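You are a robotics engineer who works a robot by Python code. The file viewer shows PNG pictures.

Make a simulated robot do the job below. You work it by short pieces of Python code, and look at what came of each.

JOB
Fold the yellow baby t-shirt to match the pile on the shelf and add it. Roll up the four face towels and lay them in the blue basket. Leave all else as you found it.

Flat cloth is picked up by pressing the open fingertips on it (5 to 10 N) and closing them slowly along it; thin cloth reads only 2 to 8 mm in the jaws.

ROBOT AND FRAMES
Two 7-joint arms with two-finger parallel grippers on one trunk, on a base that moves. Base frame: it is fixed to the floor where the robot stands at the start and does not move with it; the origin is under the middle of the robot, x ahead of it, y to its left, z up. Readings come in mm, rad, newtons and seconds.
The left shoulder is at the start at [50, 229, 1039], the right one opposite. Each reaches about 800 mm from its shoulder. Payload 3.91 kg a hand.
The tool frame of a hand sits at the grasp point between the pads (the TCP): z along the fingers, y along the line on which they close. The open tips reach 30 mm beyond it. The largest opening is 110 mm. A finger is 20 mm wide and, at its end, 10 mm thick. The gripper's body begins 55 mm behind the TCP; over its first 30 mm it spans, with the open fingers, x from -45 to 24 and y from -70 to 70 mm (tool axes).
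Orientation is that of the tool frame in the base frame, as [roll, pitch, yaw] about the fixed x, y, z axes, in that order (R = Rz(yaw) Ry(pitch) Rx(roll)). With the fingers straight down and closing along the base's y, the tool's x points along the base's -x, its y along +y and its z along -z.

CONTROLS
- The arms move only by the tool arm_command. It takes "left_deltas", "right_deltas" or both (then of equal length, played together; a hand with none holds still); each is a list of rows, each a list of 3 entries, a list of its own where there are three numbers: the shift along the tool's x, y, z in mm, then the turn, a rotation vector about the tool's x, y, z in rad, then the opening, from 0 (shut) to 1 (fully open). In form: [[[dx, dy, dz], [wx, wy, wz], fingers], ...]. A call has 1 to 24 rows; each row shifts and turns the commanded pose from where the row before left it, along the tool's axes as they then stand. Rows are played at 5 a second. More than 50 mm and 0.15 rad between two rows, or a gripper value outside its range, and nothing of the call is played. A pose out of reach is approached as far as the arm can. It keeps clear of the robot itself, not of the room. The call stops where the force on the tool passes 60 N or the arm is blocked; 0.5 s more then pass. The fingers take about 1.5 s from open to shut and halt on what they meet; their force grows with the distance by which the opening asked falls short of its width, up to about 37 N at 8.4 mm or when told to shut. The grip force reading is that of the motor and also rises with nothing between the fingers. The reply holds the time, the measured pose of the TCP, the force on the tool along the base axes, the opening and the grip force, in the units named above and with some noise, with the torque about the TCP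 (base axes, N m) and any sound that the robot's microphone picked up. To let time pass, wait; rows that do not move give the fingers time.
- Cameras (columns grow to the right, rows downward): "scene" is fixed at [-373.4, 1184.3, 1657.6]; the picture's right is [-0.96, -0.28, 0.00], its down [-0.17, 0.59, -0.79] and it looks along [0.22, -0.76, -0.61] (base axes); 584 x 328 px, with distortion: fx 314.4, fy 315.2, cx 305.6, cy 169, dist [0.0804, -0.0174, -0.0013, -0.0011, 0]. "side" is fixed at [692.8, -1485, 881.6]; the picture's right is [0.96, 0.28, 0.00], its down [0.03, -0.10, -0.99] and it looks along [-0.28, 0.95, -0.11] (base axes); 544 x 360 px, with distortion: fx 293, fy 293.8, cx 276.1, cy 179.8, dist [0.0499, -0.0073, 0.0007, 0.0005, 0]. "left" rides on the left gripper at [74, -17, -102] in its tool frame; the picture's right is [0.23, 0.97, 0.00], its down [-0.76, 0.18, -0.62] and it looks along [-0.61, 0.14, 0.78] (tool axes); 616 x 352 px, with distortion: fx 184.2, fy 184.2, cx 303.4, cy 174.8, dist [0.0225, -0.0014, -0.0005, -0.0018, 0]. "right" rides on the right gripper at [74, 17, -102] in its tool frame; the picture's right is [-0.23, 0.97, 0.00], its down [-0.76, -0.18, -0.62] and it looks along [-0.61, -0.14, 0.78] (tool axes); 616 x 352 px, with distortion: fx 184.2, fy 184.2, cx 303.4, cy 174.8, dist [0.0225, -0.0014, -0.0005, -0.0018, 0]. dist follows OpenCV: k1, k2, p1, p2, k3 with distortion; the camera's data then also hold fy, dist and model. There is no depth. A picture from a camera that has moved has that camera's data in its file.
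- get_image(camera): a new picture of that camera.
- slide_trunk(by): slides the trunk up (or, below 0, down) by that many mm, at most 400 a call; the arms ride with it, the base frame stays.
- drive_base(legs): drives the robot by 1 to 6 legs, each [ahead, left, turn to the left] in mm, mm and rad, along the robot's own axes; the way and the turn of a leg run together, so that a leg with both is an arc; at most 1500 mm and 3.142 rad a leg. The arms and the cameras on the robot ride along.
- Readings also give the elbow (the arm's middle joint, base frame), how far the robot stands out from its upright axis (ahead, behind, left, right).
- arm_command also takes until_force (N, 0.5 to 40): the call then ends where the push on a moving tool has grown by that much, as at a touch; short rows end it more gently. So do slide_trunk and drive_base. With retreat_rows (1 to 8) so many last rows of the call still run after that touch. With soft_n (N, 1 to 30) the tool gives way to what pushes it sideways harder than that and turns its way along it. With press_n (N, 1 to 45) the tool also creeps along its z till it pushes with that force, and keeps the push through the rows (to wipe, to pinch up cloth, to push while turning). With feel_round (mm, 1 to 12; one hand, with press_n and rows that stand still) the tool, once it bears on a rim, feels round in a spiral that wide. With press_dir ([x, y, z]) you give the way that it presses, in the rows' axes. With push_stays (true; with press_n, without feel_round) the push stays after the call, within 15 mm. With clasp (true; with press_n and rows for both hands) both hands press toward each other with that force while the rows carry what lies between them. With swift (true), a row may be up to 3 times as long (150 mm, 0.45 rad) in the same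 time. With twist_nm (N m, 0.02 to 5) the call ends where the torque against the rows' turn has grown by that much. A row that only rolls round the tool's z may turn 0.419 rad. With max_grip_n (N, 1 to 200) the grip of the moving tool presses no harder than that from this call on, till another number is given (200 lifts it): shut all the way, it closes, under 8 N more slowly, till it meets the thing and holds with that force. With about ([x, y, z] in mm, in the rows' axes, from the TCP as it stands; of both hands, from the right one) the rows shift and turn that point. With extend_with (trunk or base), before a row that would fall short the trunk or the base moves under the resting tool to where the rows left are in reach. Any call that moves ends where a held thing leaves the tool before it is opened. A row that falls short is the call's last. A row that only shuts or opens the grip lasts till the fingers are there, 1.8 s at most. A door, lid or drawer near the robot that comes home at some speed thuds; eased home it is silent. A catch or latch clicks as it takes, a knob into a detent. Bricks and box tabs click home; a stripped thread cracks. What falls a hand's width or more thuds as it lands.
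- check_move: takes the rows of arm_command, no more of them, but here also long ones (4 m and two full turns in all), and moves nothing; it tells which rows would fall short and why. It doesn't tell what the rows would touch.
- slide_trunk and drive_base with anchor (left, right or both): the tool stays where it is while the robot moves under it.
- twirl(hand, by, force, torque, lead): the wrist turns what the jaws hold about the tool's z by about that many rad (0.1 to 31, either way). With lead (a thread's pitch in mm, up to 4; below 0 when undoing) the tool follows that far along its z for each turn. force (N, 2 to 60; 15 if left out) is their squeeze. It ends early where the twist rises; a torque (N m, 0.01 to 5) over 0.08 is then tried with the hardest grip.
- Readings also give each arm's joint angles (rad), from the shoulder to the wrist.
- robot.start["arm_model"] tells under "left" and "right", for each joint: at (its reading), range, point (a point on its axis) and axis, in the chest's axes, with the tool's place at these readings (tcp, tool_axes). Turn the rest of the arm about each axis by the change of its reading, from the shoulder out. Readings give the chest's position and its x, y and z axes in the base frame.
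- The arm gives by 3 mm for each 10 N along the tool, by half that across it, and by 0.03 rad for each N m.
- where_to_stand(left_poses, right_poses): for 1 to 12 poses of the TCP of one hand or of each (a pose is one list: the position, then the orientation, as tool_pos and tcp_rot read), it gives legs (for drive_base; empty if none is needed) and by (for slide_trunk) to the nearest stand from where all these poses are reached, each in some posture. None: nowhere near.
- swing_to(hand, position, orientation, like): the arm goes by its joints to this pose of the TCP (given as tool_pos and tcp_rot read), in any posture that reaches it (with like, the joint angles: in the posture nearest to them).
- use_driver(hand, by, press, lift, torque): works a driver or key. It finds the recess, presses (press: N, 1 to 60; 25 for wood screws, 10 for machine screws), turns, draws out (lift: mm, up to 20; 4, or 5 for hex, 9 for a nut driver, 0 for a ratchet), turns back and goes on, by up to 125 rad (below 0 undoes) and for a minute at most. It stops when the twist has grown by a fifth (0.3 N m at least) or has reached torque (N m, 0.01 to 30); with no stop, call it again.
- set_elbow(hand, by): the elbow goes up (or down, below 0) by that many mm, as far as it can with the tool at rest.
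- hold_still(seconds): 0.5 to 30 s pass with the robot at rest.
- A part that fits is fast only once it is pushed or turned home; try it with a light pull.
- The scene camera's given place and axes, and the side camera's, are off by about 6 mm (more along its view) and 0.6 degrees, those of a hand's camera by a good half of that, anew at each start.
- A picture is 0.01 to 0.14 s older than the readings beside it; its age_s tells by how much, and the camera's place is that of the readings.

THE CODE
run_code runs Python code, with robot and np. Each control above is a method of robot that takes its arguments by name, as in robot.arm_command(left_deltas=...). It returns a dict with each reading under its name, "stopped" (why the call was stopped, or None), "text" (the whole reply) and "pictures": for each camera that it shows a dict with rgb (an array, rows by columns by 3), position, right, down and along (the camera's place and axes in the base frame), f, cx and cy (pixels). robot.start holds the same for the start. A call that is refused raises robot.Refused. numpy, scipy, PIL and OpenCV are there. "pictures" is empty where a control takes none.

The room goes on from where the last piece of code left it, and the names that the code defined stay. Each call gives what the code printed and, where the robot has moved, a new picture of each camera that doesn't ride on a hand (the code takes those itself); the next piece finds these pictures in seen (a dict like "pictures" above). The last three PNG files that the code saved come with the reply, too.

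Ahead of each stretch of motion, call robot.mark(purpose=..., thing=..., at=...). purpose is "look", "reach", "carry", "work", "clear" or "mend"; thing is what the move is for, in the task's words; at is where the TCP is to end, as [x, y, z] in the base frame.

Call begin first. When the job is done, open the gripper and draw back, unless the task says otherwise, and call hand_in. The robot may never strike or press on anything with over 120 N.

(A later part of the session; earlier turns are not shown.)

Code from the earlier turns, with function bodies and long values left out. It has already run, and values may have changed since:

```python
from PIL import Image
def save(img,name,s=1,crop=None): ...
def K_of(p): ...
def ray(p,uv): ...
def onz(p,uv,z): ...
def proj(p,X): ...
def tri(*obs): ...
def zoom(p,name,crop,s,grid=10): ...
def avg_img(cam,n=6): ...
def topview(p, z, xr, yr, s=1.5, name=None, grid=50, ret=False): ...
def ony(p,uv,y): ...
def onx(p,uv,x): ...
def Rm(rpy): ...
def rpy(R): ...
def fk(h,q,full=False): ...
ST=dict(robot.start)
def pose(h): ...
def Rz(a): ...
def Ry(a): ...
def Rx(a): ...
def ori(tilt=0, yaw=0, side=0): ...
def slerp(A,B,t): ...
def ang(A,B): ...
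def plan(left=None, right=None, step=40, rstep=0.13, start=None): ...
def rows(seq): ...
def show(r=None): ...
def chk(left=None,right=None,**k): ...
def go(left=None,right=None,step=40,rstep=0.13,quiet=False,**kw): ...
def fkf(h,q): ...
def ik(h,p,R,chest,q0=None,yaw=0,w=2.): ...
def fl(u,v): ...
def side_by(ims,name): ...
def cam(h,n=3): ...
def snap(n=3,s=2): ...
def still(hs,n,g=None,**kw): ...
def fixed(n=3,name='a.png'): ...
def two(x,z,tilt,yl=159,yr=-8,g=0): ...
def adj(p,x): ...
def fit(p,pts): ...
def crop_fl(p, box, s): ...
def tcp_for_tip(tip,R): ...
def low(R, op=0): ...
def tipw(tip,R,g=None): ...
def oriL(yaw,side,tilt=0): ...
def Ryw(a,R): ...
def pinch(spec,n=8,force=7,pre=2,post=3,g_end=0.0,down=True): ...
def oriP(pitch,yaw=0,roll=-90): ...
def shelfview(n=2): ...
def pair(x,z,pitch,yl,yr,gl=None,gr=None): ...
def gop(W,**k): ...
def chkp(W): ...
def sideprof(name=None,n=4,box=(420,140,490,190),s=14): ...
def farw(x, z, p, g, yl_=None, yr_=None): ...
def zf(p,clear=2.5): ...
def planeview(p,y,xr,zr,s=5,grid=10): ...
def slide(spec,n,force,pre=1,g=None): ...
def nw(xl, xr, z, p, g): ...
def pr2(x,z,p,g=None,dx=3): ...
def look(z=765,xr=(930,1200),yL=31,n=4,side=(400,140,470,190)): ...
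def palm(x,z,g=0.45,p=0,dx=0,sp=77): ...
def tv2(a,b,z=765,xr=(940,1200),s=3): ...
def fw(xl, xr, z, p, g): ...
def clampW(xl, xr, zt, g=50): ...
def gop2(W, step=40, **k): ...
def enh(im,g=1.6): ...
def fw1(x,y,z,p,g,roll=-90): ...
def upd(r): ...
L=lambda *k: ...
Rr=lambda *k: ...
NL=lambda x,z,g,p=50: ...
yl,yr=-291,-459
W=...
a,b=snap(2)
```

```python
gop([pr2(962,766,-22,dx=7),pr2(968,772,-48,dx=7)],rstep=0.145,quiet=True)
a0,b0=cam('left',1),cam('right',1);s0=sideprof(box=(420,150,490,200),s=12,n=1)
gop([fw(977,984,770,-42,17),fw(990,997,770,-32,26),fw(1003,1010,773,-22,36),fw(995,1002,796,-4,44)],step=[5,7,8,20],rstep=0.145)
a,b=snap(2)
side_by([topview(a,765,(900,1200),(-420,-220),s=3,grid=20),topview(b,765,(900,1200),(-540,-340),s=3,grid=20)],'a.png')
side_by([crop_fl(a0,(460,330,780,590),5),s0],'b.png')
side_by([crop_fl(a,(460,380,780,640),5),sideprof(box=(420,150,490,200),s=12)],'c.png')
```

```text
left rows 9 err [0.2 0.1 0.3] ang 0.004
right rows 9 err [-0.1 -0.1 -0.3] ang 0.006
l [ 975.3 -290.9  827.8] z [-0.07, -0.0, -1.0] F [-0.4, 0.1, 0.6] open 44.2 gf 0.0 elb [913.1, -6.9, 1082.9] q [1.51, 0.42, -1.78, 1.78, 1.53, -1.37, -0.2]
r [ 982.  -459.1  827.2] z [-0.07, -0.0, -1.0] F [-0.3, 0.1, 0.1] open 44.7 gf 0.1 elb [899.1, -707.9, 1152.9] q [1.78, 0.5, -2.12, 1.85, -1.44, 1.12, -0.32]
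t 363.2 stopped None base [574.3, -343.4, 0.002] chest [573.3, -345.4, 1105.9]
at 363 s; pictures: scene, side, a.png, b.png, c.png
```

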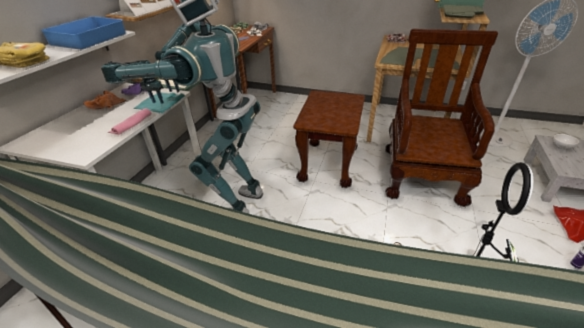

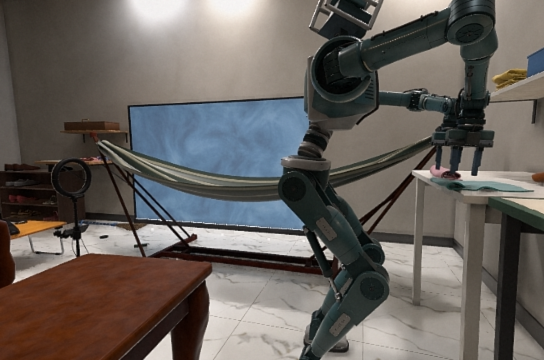

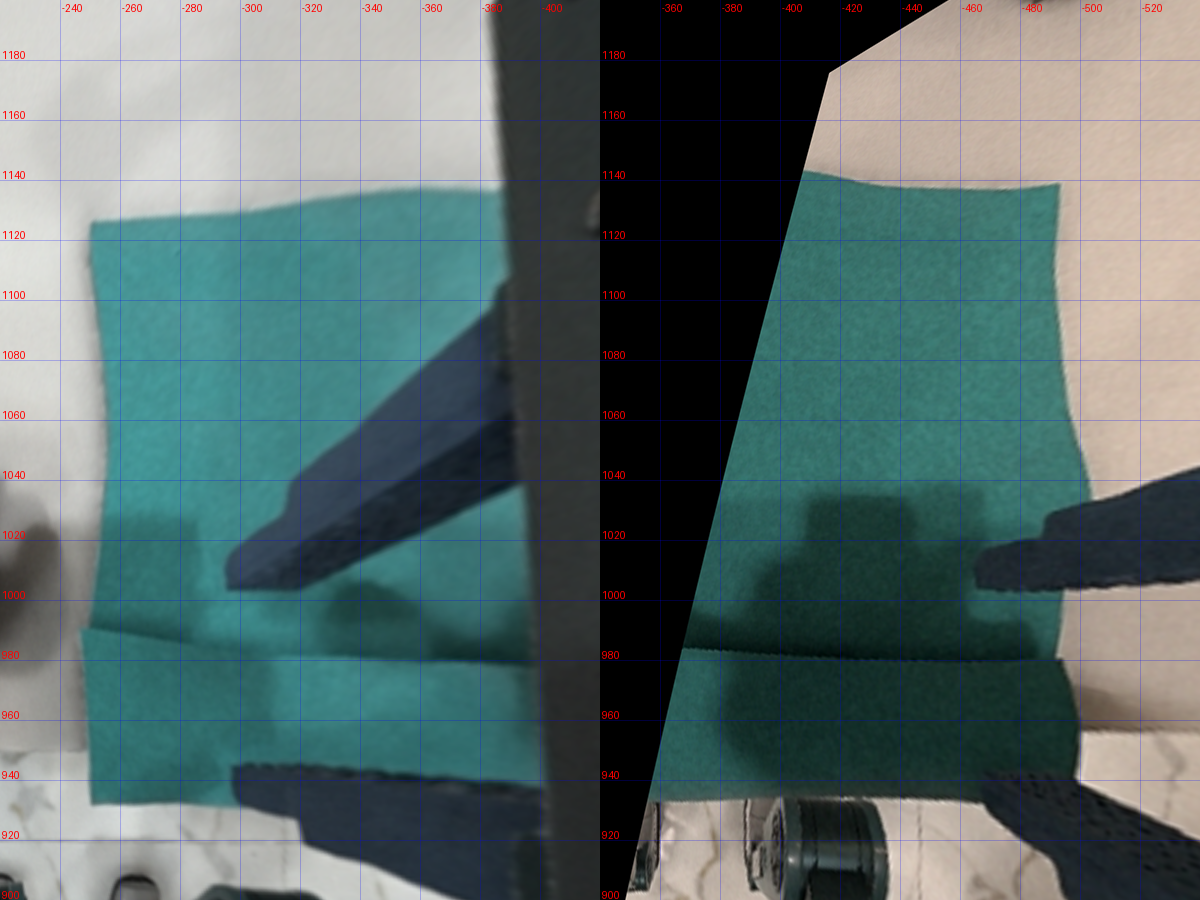

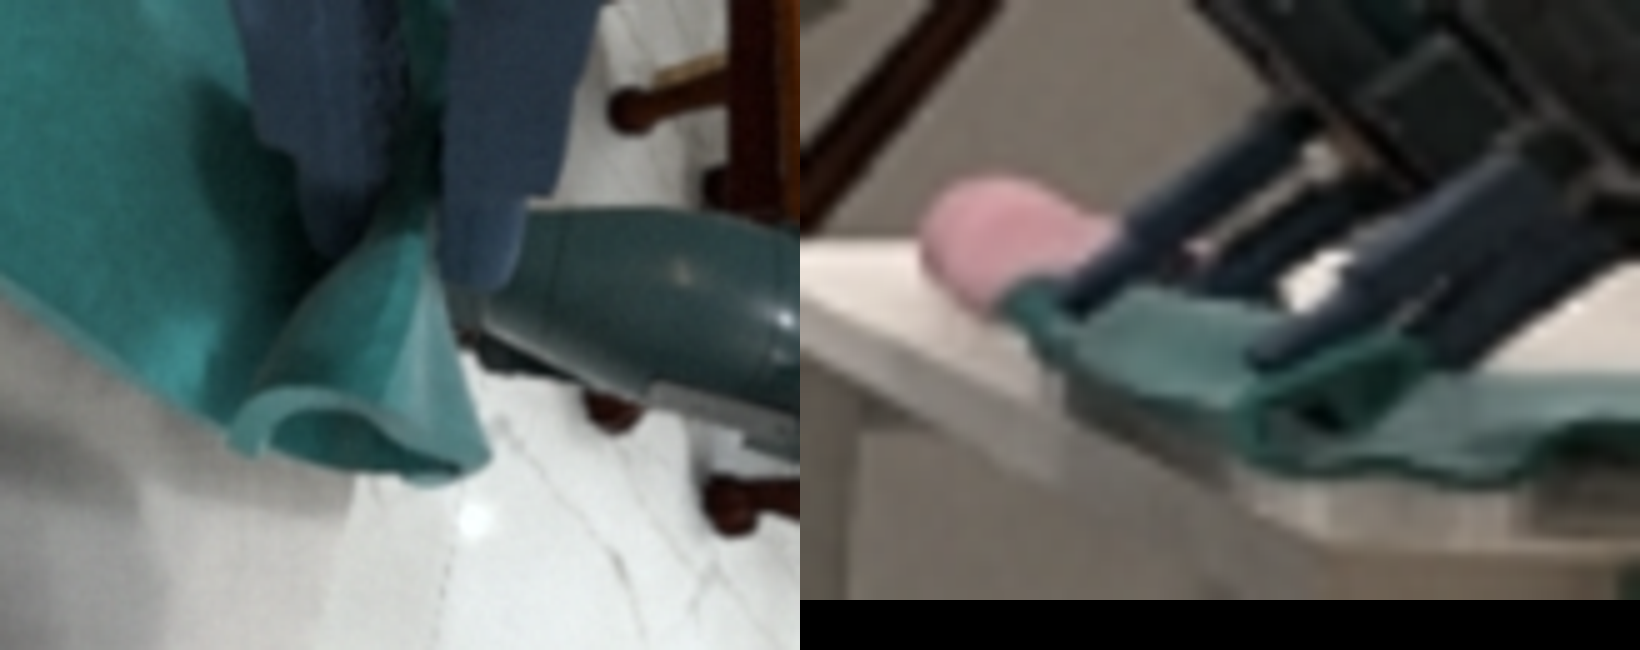

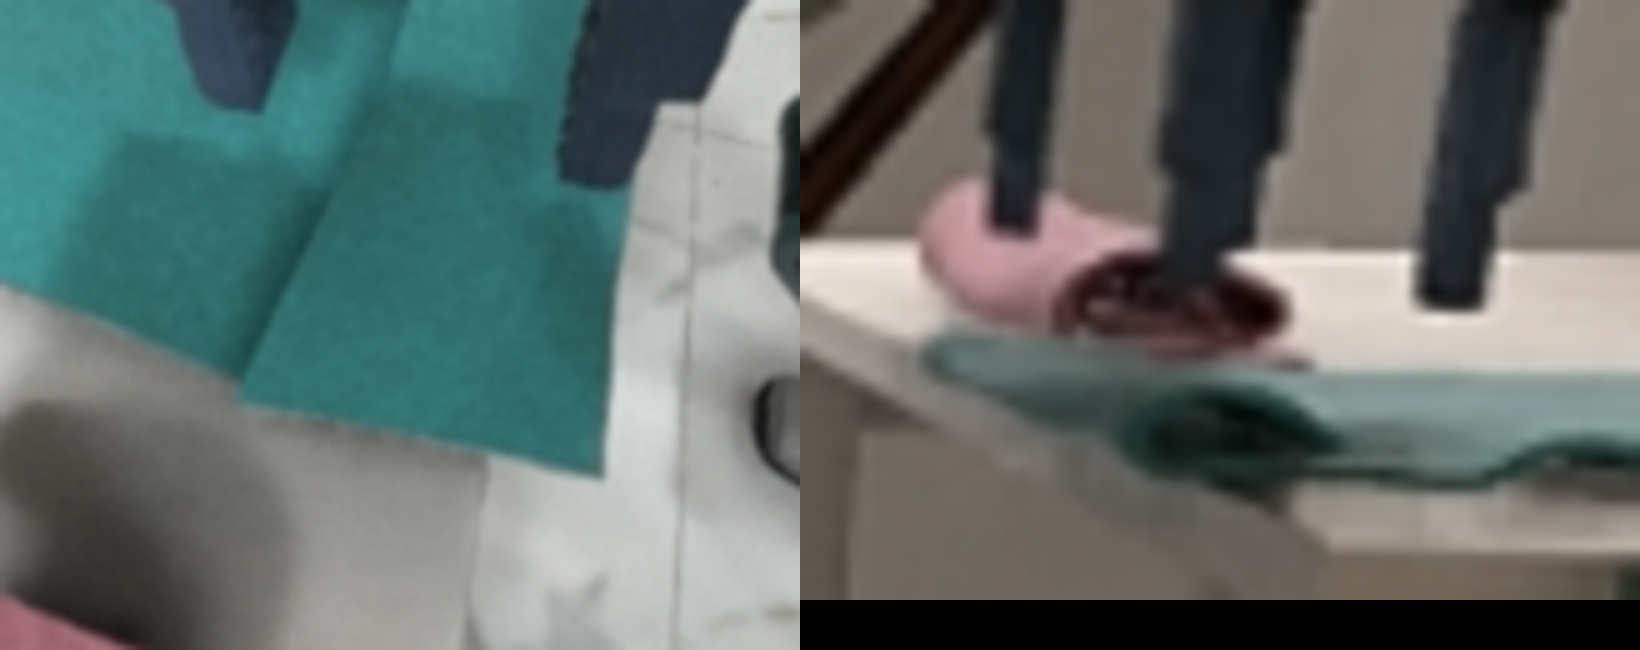

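```python
EL,ER=947,955
def clamp(xl,xr,zt,g=48,up=14):
    W=[fw(xl,xr,zt+up,0,g),fw(xl,xr,zt,6,g),fw(EL+7,ER+7,zt,28,g),fw(EL+6,ER+6,zt+0.5,48,42),fw(EL+6,ER+6,zt+2,48,26),fw(EL+7,ER+7,zt+6,48,12),fw(EL+7,ER+7,zt+7,48,0)]
    gop(W,step=[30,9,12,20,5,4,4],rstep=0.145,quiet=True)
    e=[np.linalg.norm(pose(h)[0]-W[-1][i][0]) for i,h in enumerate(('left','right'))]
    print('clamp err',np.round(e,1))
    if max(e)<6: still(['left','right'],1)
    show();return max(e)<6 and min(ST['left_opening'],ST['right_opening'])>2
ok=clamp(957,965,762)
a0,b0=cam('left',1),cam('right',1)
side_by([crop_fl(a0,(440,280,800,600),4),crop_fl(b0,(440,280,800,600),4)],'b.png')
if ok:
    gop([pr2(964,780,24,dx=6),pr2(974,784,0,dx=5),pr2(985,782,-24,dx=4),pr2(992,775,-46,dx=4)],rstep=0.145)
    a,b=snap(2)
    side_by([crop_fl(a,(460,330,780,590),5),sideprof(box=(420,150,490,200),s=12)],'a.png')
```

```text
clamp err [0.8 0.3]
l [ 929.  -290.4  786.3] z [0.74, 0.0, -0.67] F [0.2, -0.1, 0.8] open 7.7 gf 33.1 elb [920.0, -51.0, 1038.9] q [1.39, 0.27, -2.2, 2.22, 0.3, -1.68, 0.66]
r [ 938.  -459.1  786.9] z [0.74, 0.0, -0.67] F [0.1, 0.4, 0.0] open 8.1 gf 21.4 elb [927.8, -630.9, 1123.9] q [1.69, 0.22, -2.54, 2.31, -2.83, 1.48, 0.98]
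t 367.2 stopped None base [574.2, -343.4, 0.002] chest [573.2, -345.5, 1105.8]
left rows 12 err [-0.3 -0.6  0.5] ang 0.005
right rows 12 err [-0.6  0.  -0.1] ang 0.003
l [1013.3 -291.6  796.3] z [-0.72, -0.0, -0.69] F [-0.1, -0.5, 0.9] open 7.0 gf 30.5 elb [922.0, -119.1, 1021.0] q [1.3, 0.06, -1.73, 0.74, 2.03, -1.88, -0.86]
r [1017.  -459.   795.7] z [-0.72, -0.0, -0.69] F [-0.3, 0.4, 0.2] open 4.8 gf 37.5 elb [927.9, -607.9, 1058.0] q [1.44, 0.16, -2.06, 0.85, -0.85, 1.77, -0.98]
t 370.2 stopped None base [574.2, -343.4, 0.002] chest [573.0, -345.5, 1106.8]
at 370 s; pictures: scene, side, l.png, r.png, a.png
```

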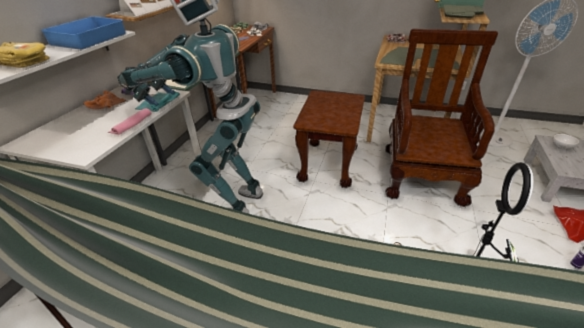

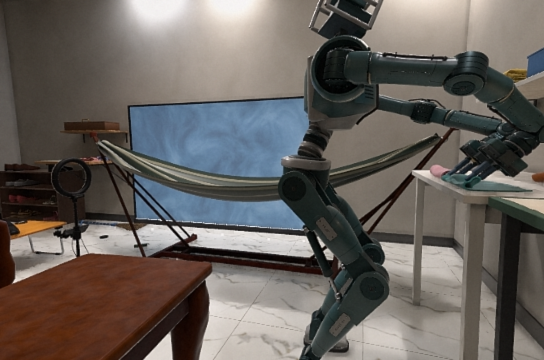

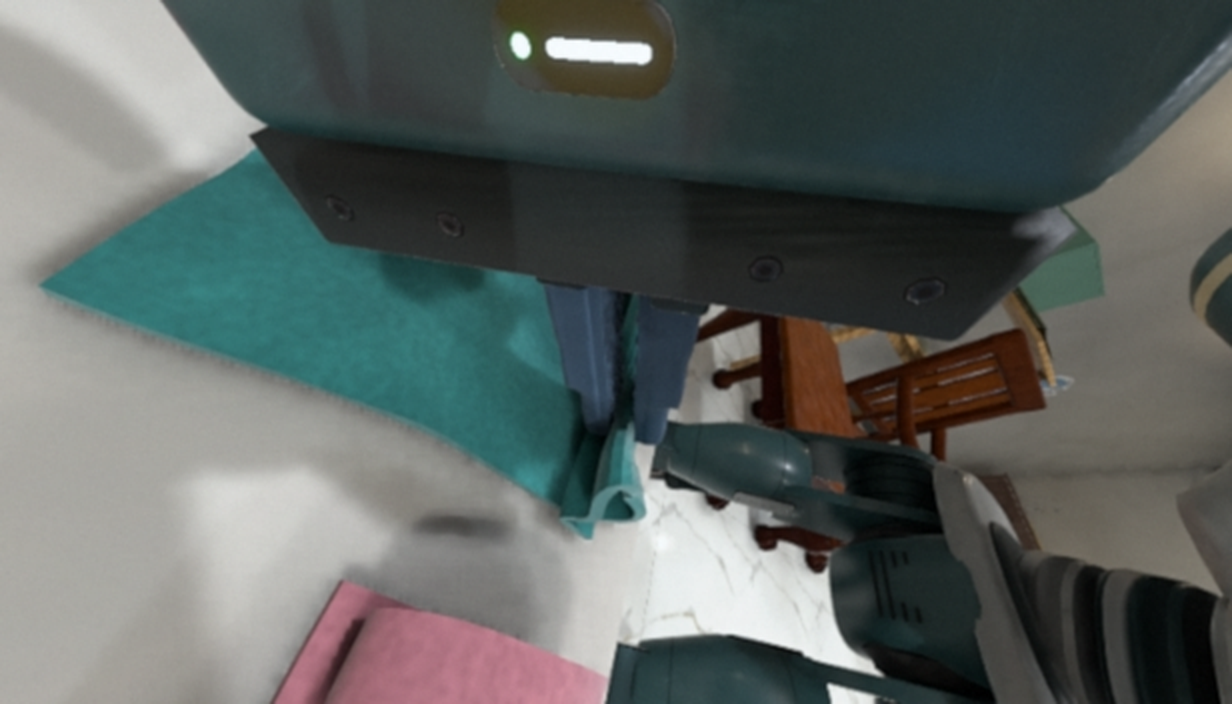

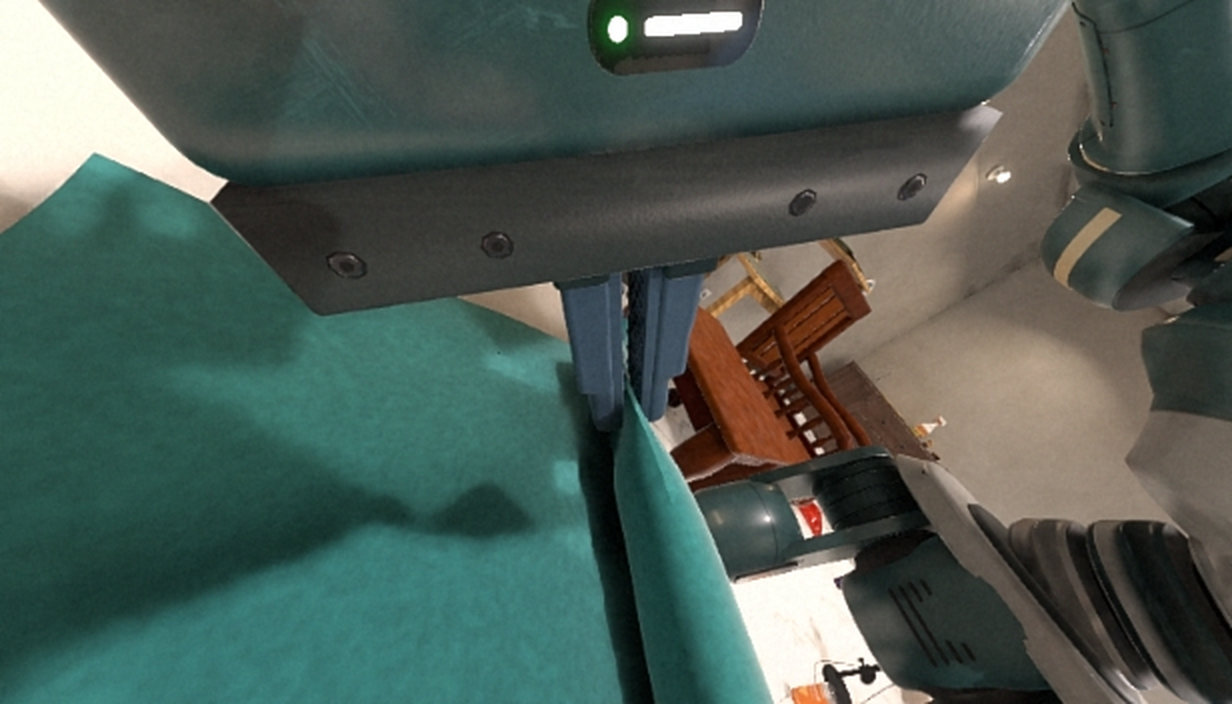

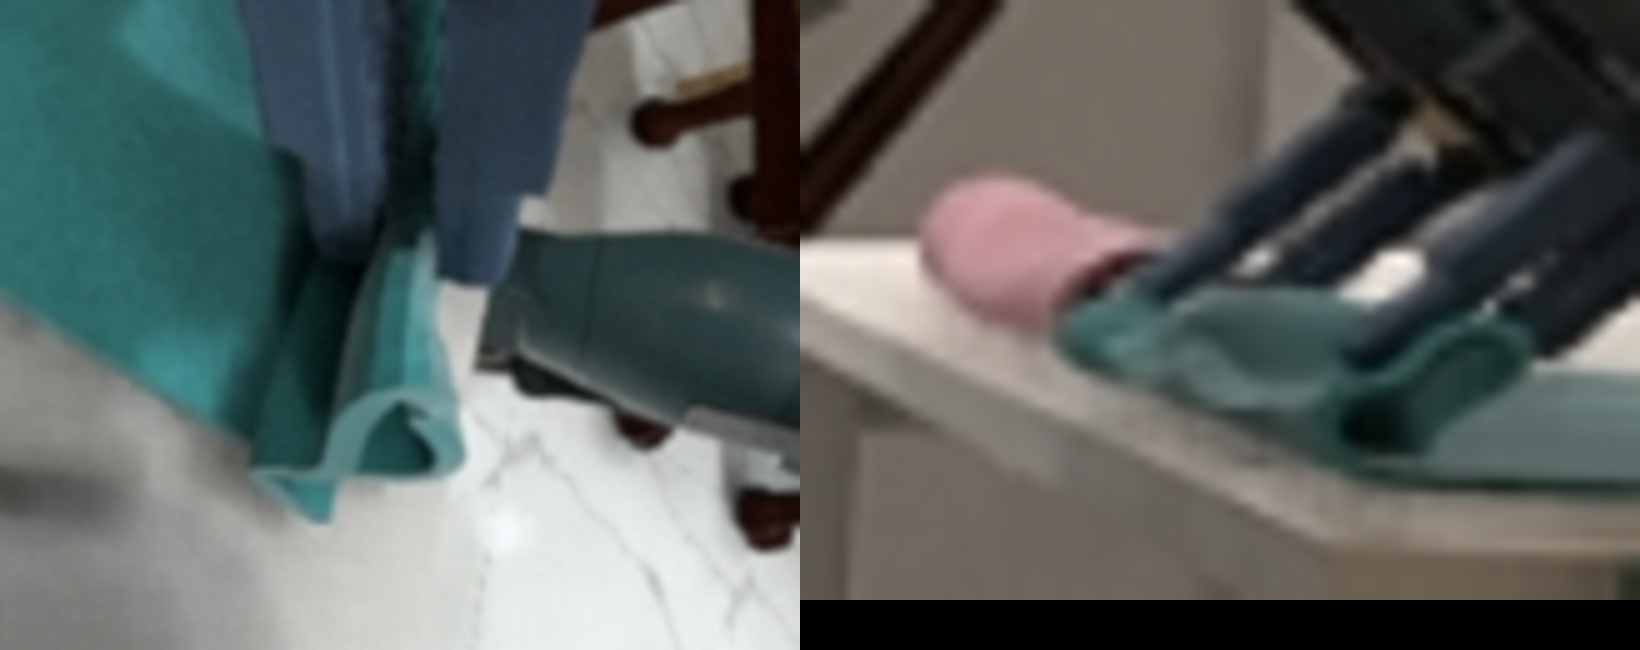

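```python
a,b=snap(6)
side_by([enh(crop_fl(a,(520,380,700,560),9)),enh(planeview(a,-250,(940,1060),(735,825),s=8))],'a.png')
side_by([topview(a,762,(920,1160),(-420,-220),s=3,grid=20),topview(b,762,(920,1160),(-540,-340),s=3,grid=20)],'b.png')
S=avg_img('scene',8)
side_by([enh(Image.fromarray(S['rgb']).crop((125,80,185,118)).resize((900,570),Image.BICUBIC)),enh(sideprof(box=(435,160,485,195),s=16,n=8))],'c.png')
```

```text
at 370 s; pictures: a.png, b.png, c.png
```

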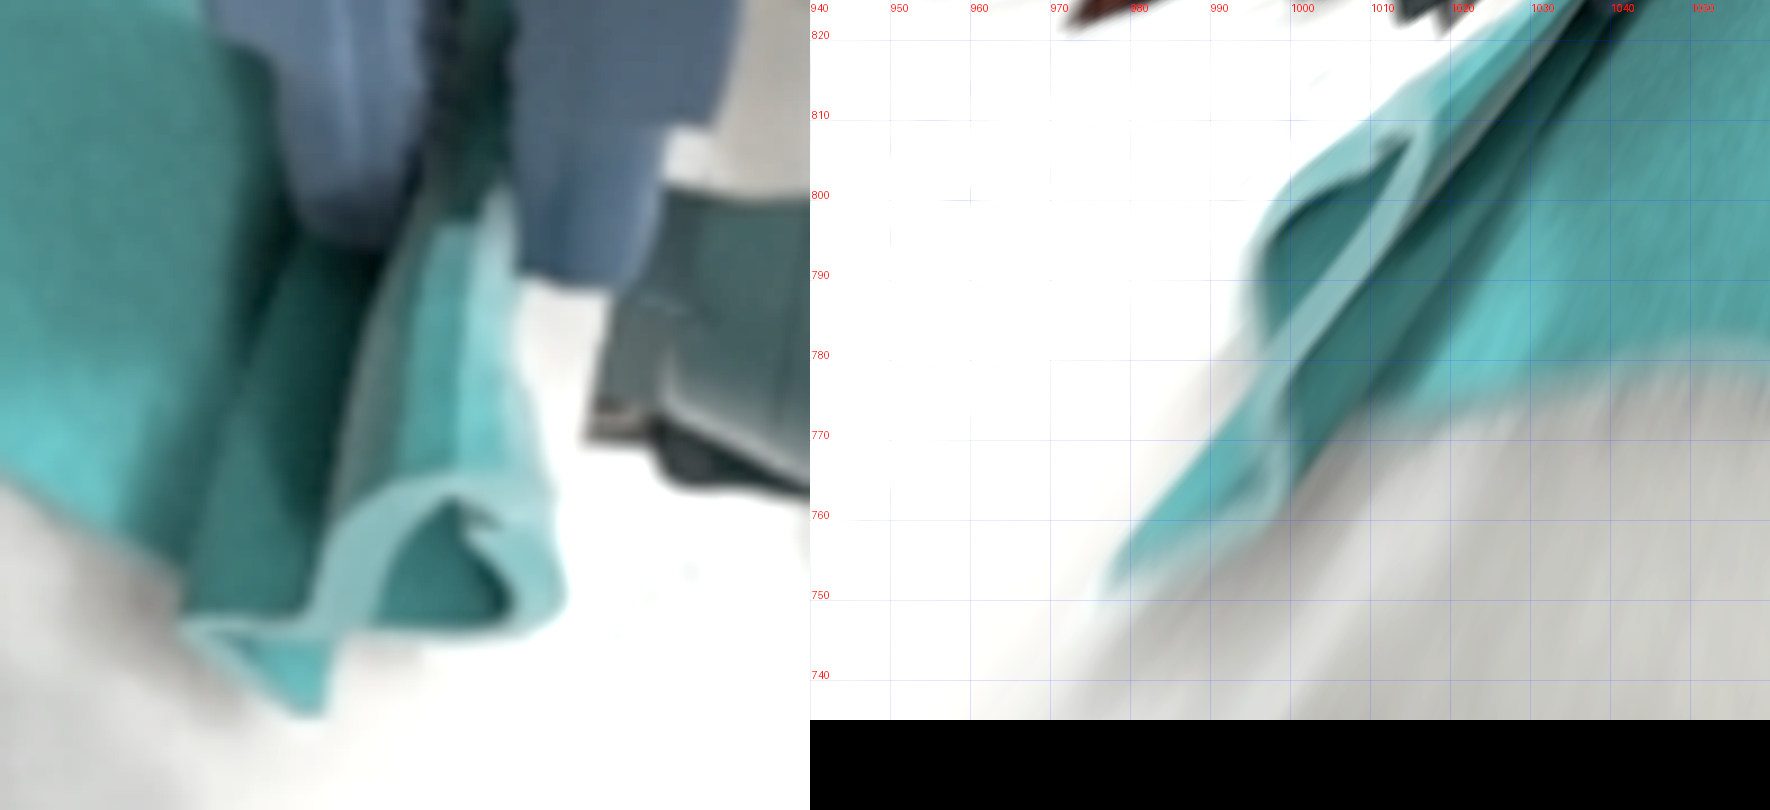

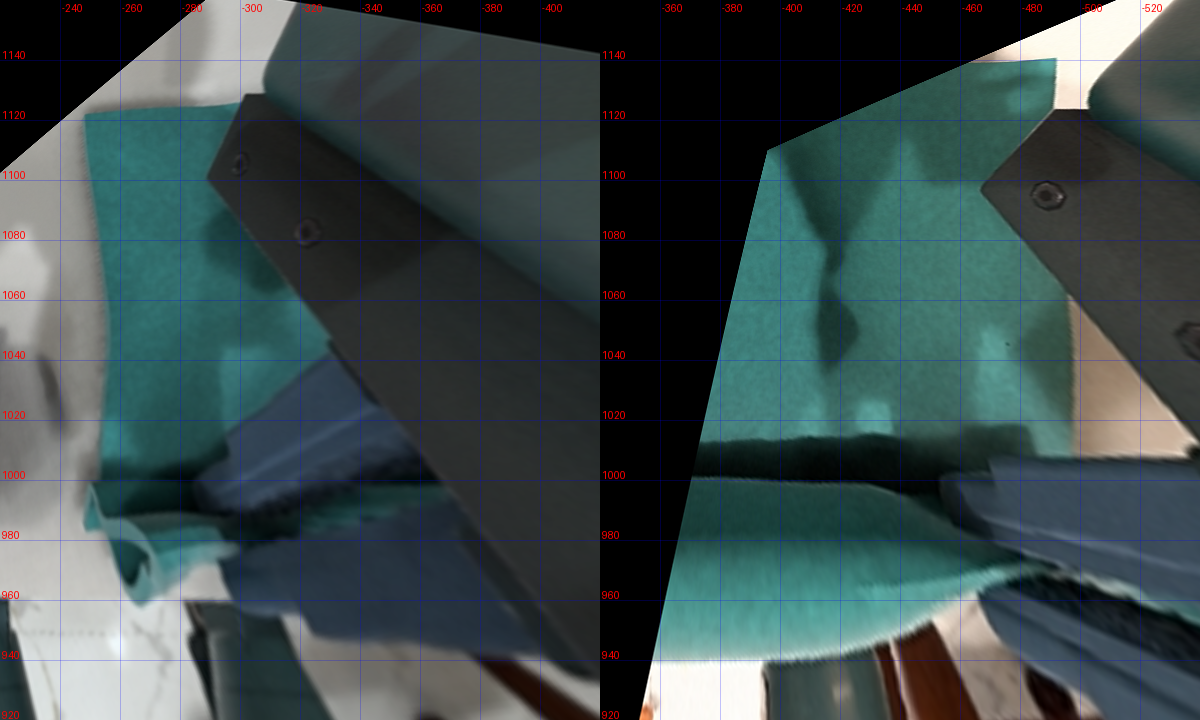

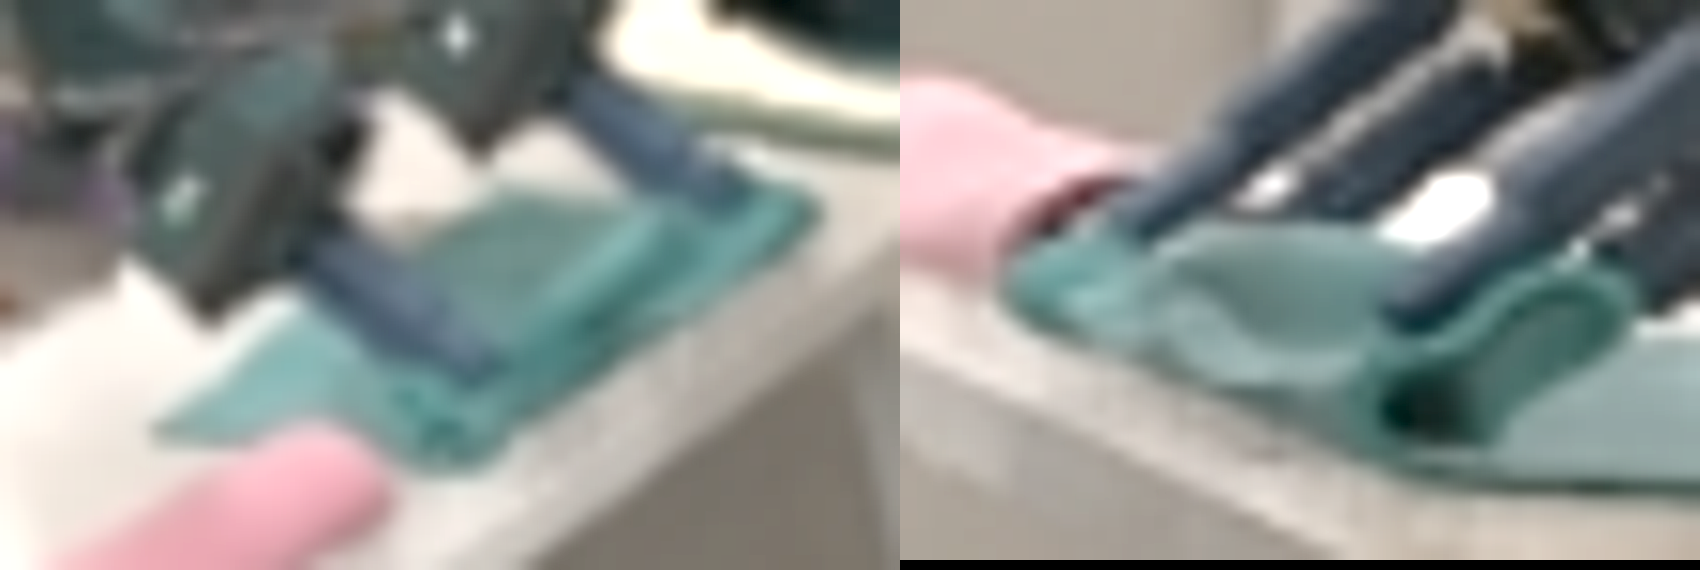

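```python
go(left=[tipw((1001,yl,799),oriP(-46))],right=[tipw((1002,yr,788),oriP(-46))],step=8)
a,b=snap(2)
side_by([enh(crop_fl(a,(500,380,720,600),7)),enh(sideprof(box=(435,152,485,195),s=16,n=3))],'a.png')
```

```text
left rows 4 err [ 1.1  0.3 -0.9] ang 0.005
right rows 4 err [1.3 0.  0.2] ang 0.005
l [1023.7 -290.7  818.9] z [-0.72, -0.0, -0.69] F [0.1, -2.0, 0.6] open 7.0 gf 30.8 elb [926.0, -121.9, 1035.7] q [1.35, 0.04, -1.75, 0.72, 2.08, -1.91, -0.86]
r [1024.9 -459.   809. ] z [-0.72, 0.0, -0.7] F [-0.5, 0.9, -0.1] open 4.8 gf 37.3 elb [929.0, -605.9, 1064.0] q [1.46, 0.16, -2.05, 0.83, -0.85, 1.8, -0.98]
t 371.4 stopped None base [574.2, -343.4, 0.002] chest [573.1, -345.5, 1107.2]
at 371 s; pictures: scene, side, l.png, r.png, a.png
```

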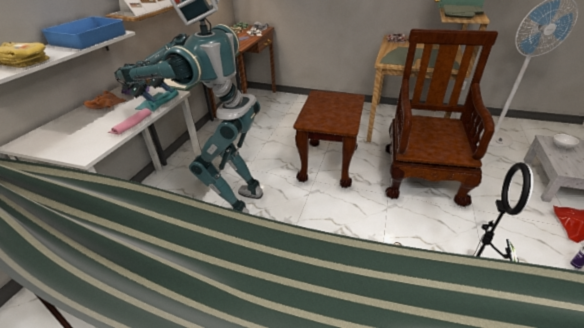

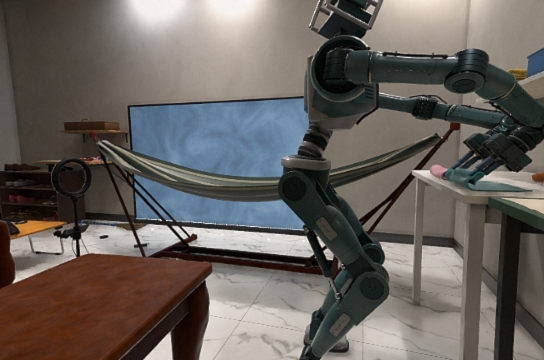

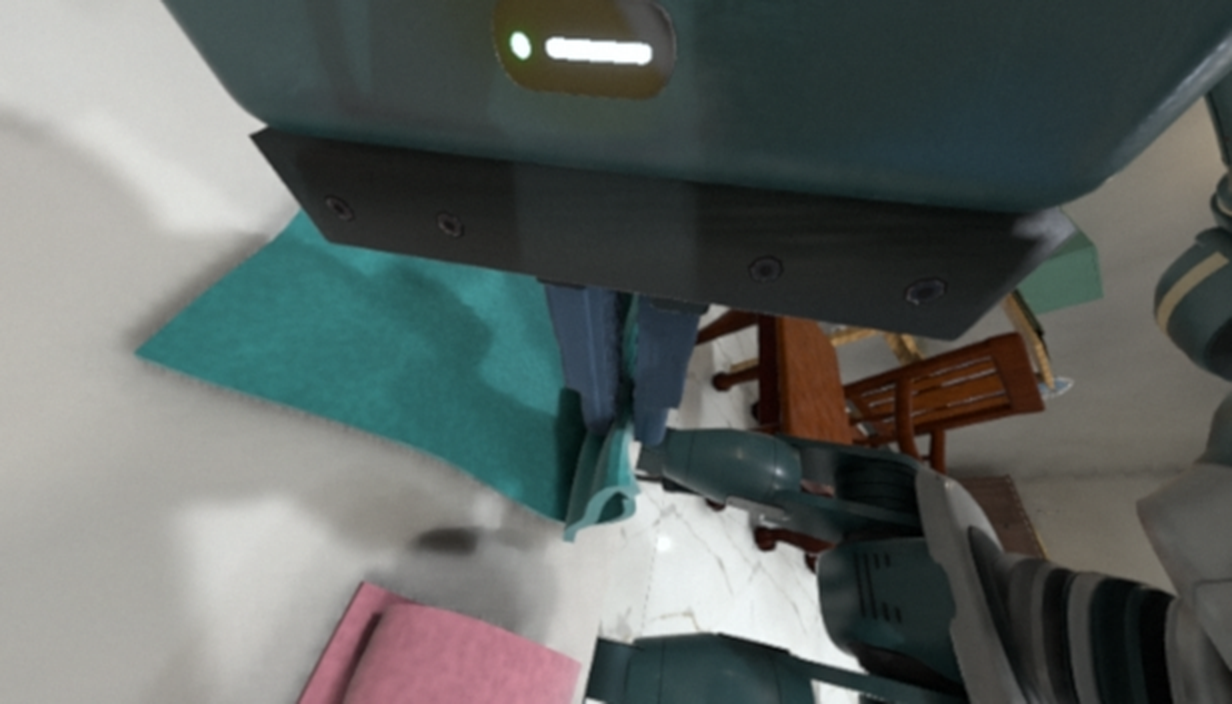

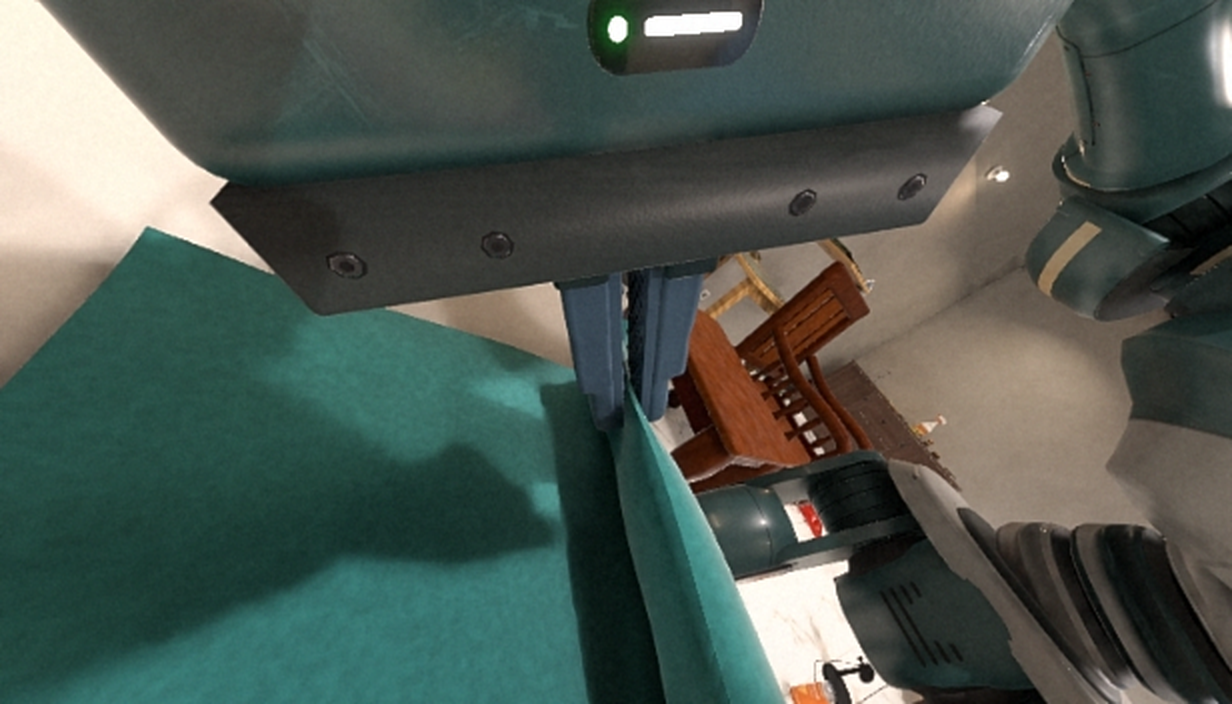

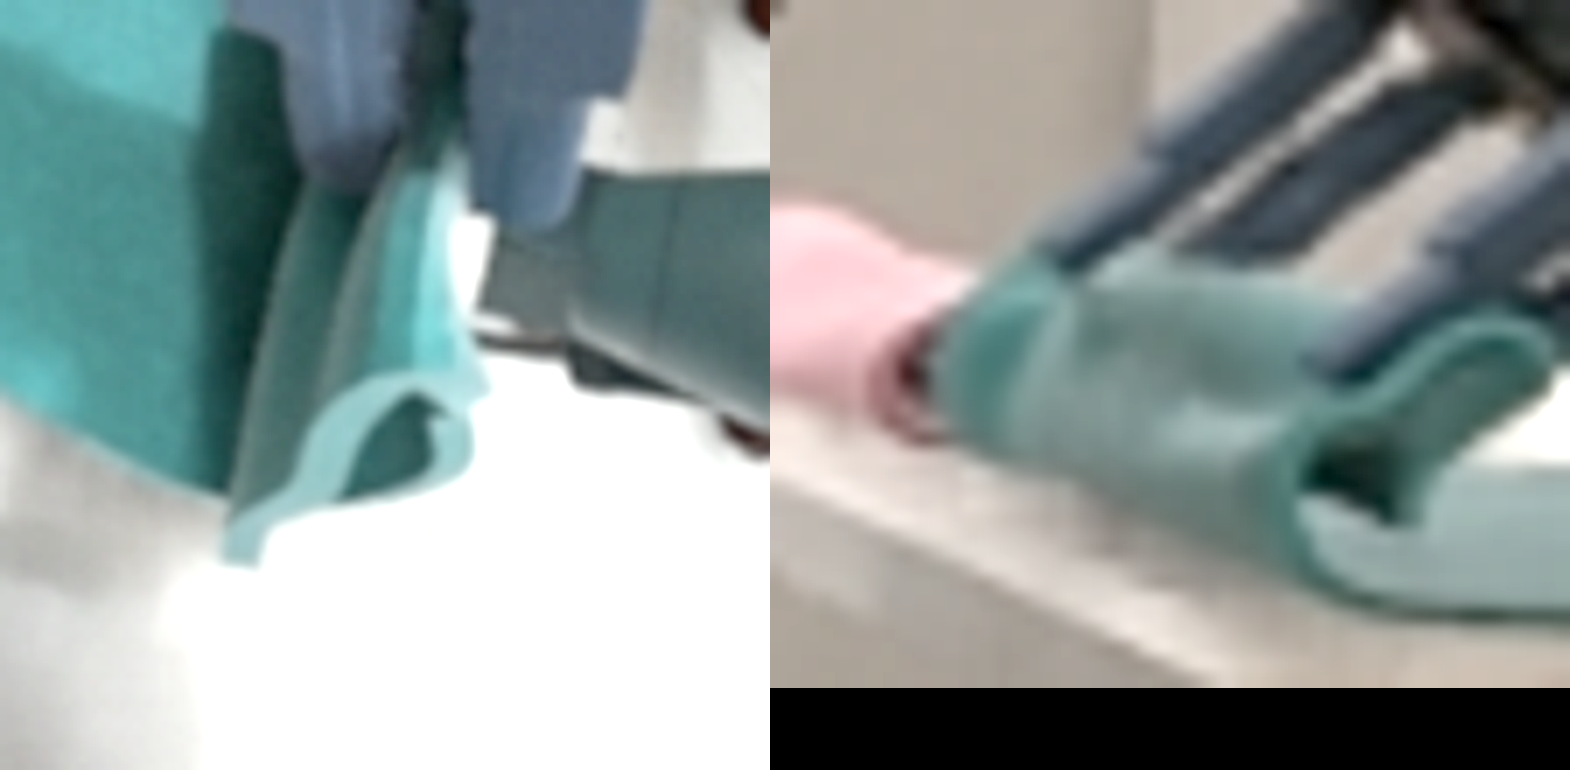

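```python
go(left=[tipw((1010,yl,788),oriP(-44)),tipw((1015,yl,775),oriP(-42))],right=[tipw((1008,yr,782),oriP(-44)),tipw((1012,yr,774),oriP(-42))],step=6,quiet=True)
a0,b0=cam('left',1),cam('right',1);s0=sideprof(box=(435,152,495,195),s=14,n=1)
gop([fw(1021,1019,772,-36,17),fw(1032,1030,771,-28,28),fw(1046,1044,774,-18,40),fw(1025,1028,798,-2,48)],step=[5,7,8,20],rstep=0.145)
a,b=snap(2)
side_by([topview(a,765,(920,1160),(-420,-220),s=3,grid=20),topview(b,765,(920,1160),(-540,-340),s=3,grid=20)],'a.png')
side_by([enh(crop_fl(a0,(500,380,720,600),6)),enh(s0)],'b.png')
side_by([enh(crop_fl(a,(500,400,760,620),6)),enh(sideprof(box=(435,152,495,195),s=14))],'c.png')
```

```text
left rows 7 err [-0.3  0.4 -0. ] ang 0.008
right rows 7 err [-0.7  0.5  0.7] ang 0.004
l [1001.8 -290.6  828.8] z [-0.04, -0.01, -1.0] F [-0.2, 0.2, 0.6] open 48.0 gf 0.1 elb [917.0, -16.0, 1103.7] q [1.58, 0.39, -1.86, 1.7, 1.58, -1.29, -0.27]
r [1004.4 -458.5  829.5] z [-0.03, -0.0, -1.0] F [0.0, 0.2, 0.2] open 47.5 gf 0.0 elb [902.1, -694.0, 1171.1] q [1.84, 0.44, -2.2, 1.78, -1.38, 1.04, -0.37]
t 374.8 stopped None base [574.2, -343.4, 0.002] chest [572.8, -345.5, 1105.4]
at 375 s; pictures: scene, side, a.png, b.png, c.png
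```

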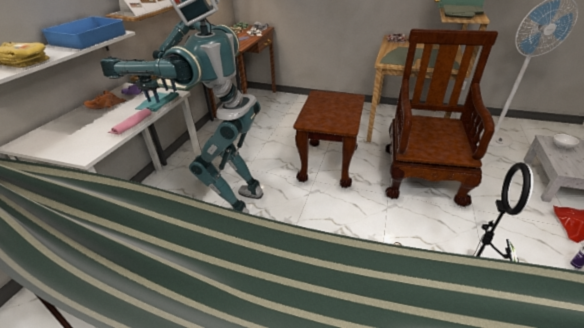

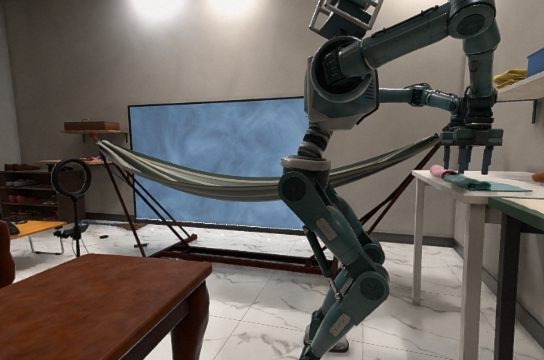

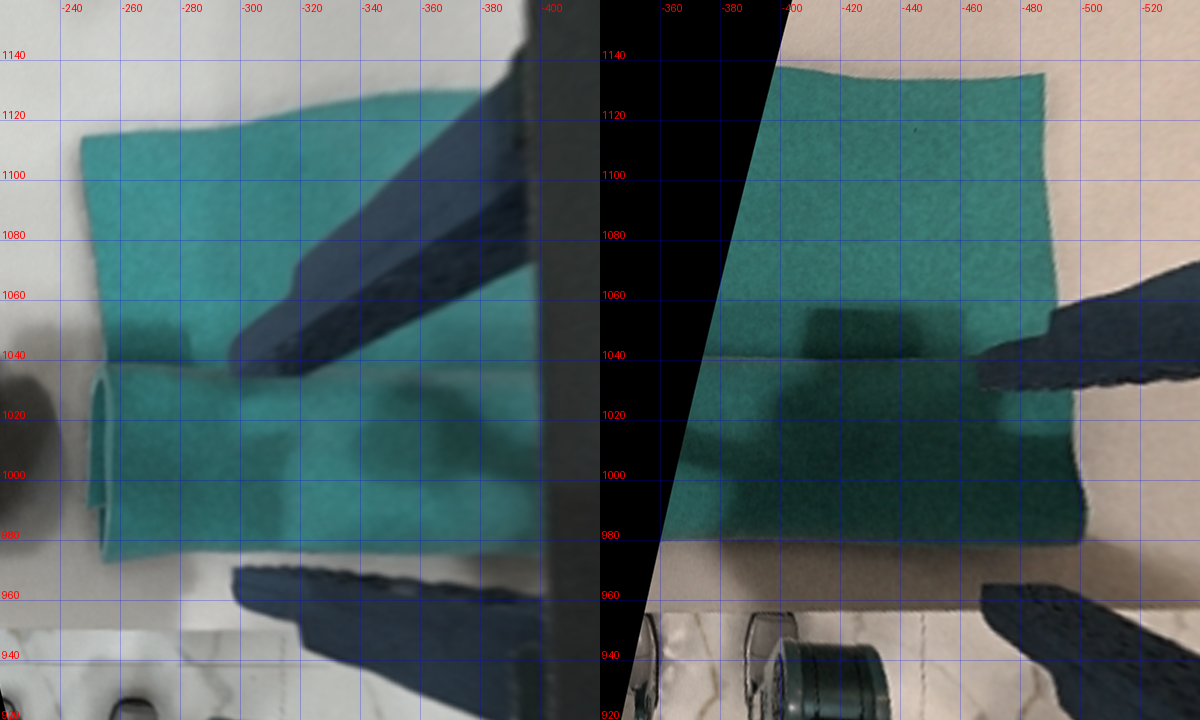

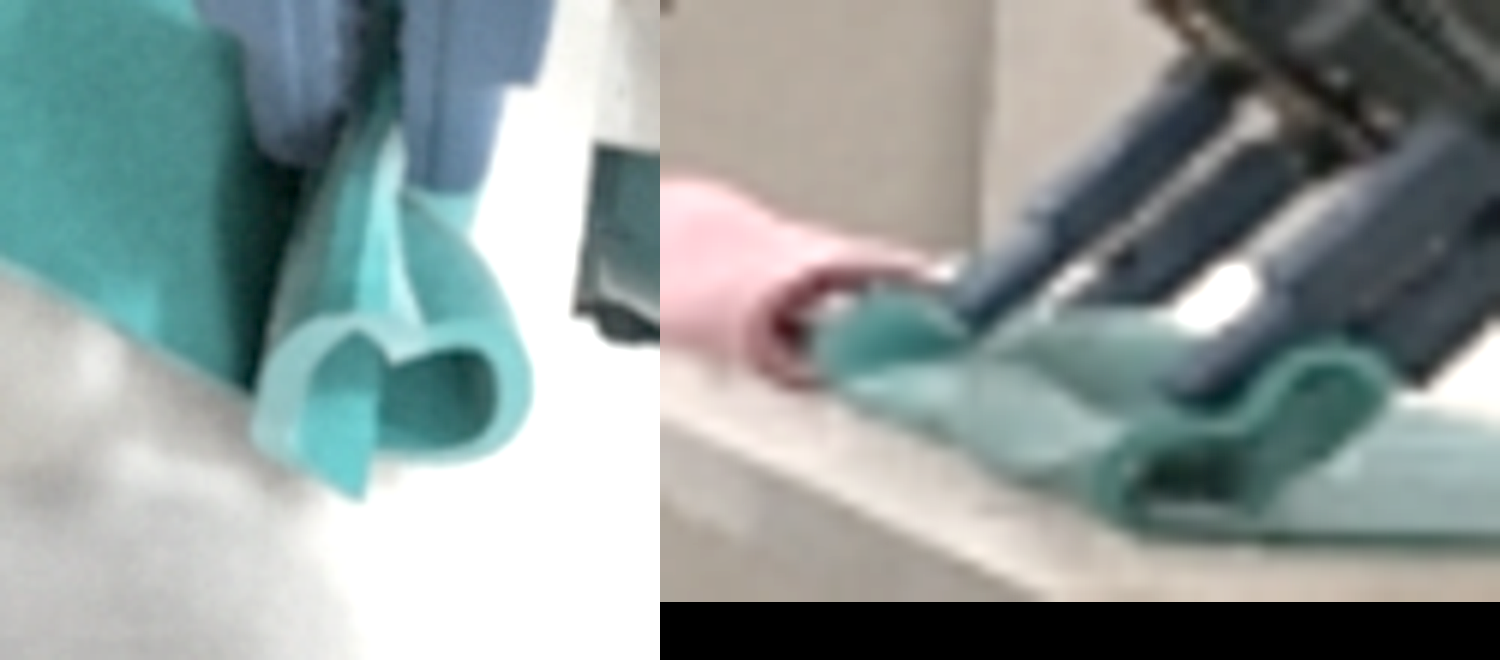

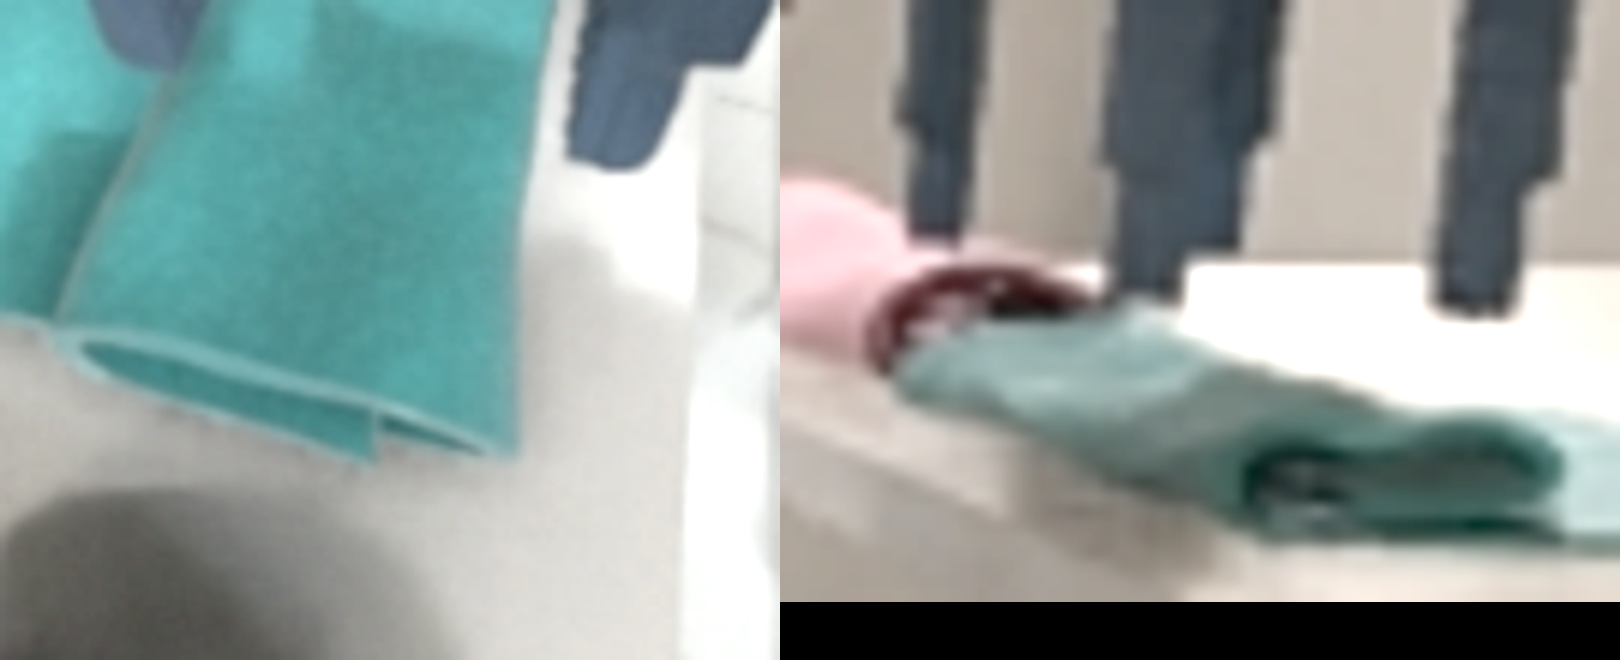

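```python
robot.mark(purpose='mend',thing='teal face towel: start a tighter roll from the far edge',at=[1097,-280,789])
yl,yr=-280,-463
go(left=[((1092,yl,826),oriP(0),0.4)],right=[((1108,yr,826),oriP(0),0.4)],step=30,quiet=True)
a,b=snap(3)
side_by([topview(a,758.5,(1020,1180),(-380,-220),s=4,grid=10),topview(b,758.5,(1020,1180),(-540,-380),s=4,grid=10)],'a.png')
```

```text
at 376 s; pictures: scene, side, l.png, r.png, a.png
```

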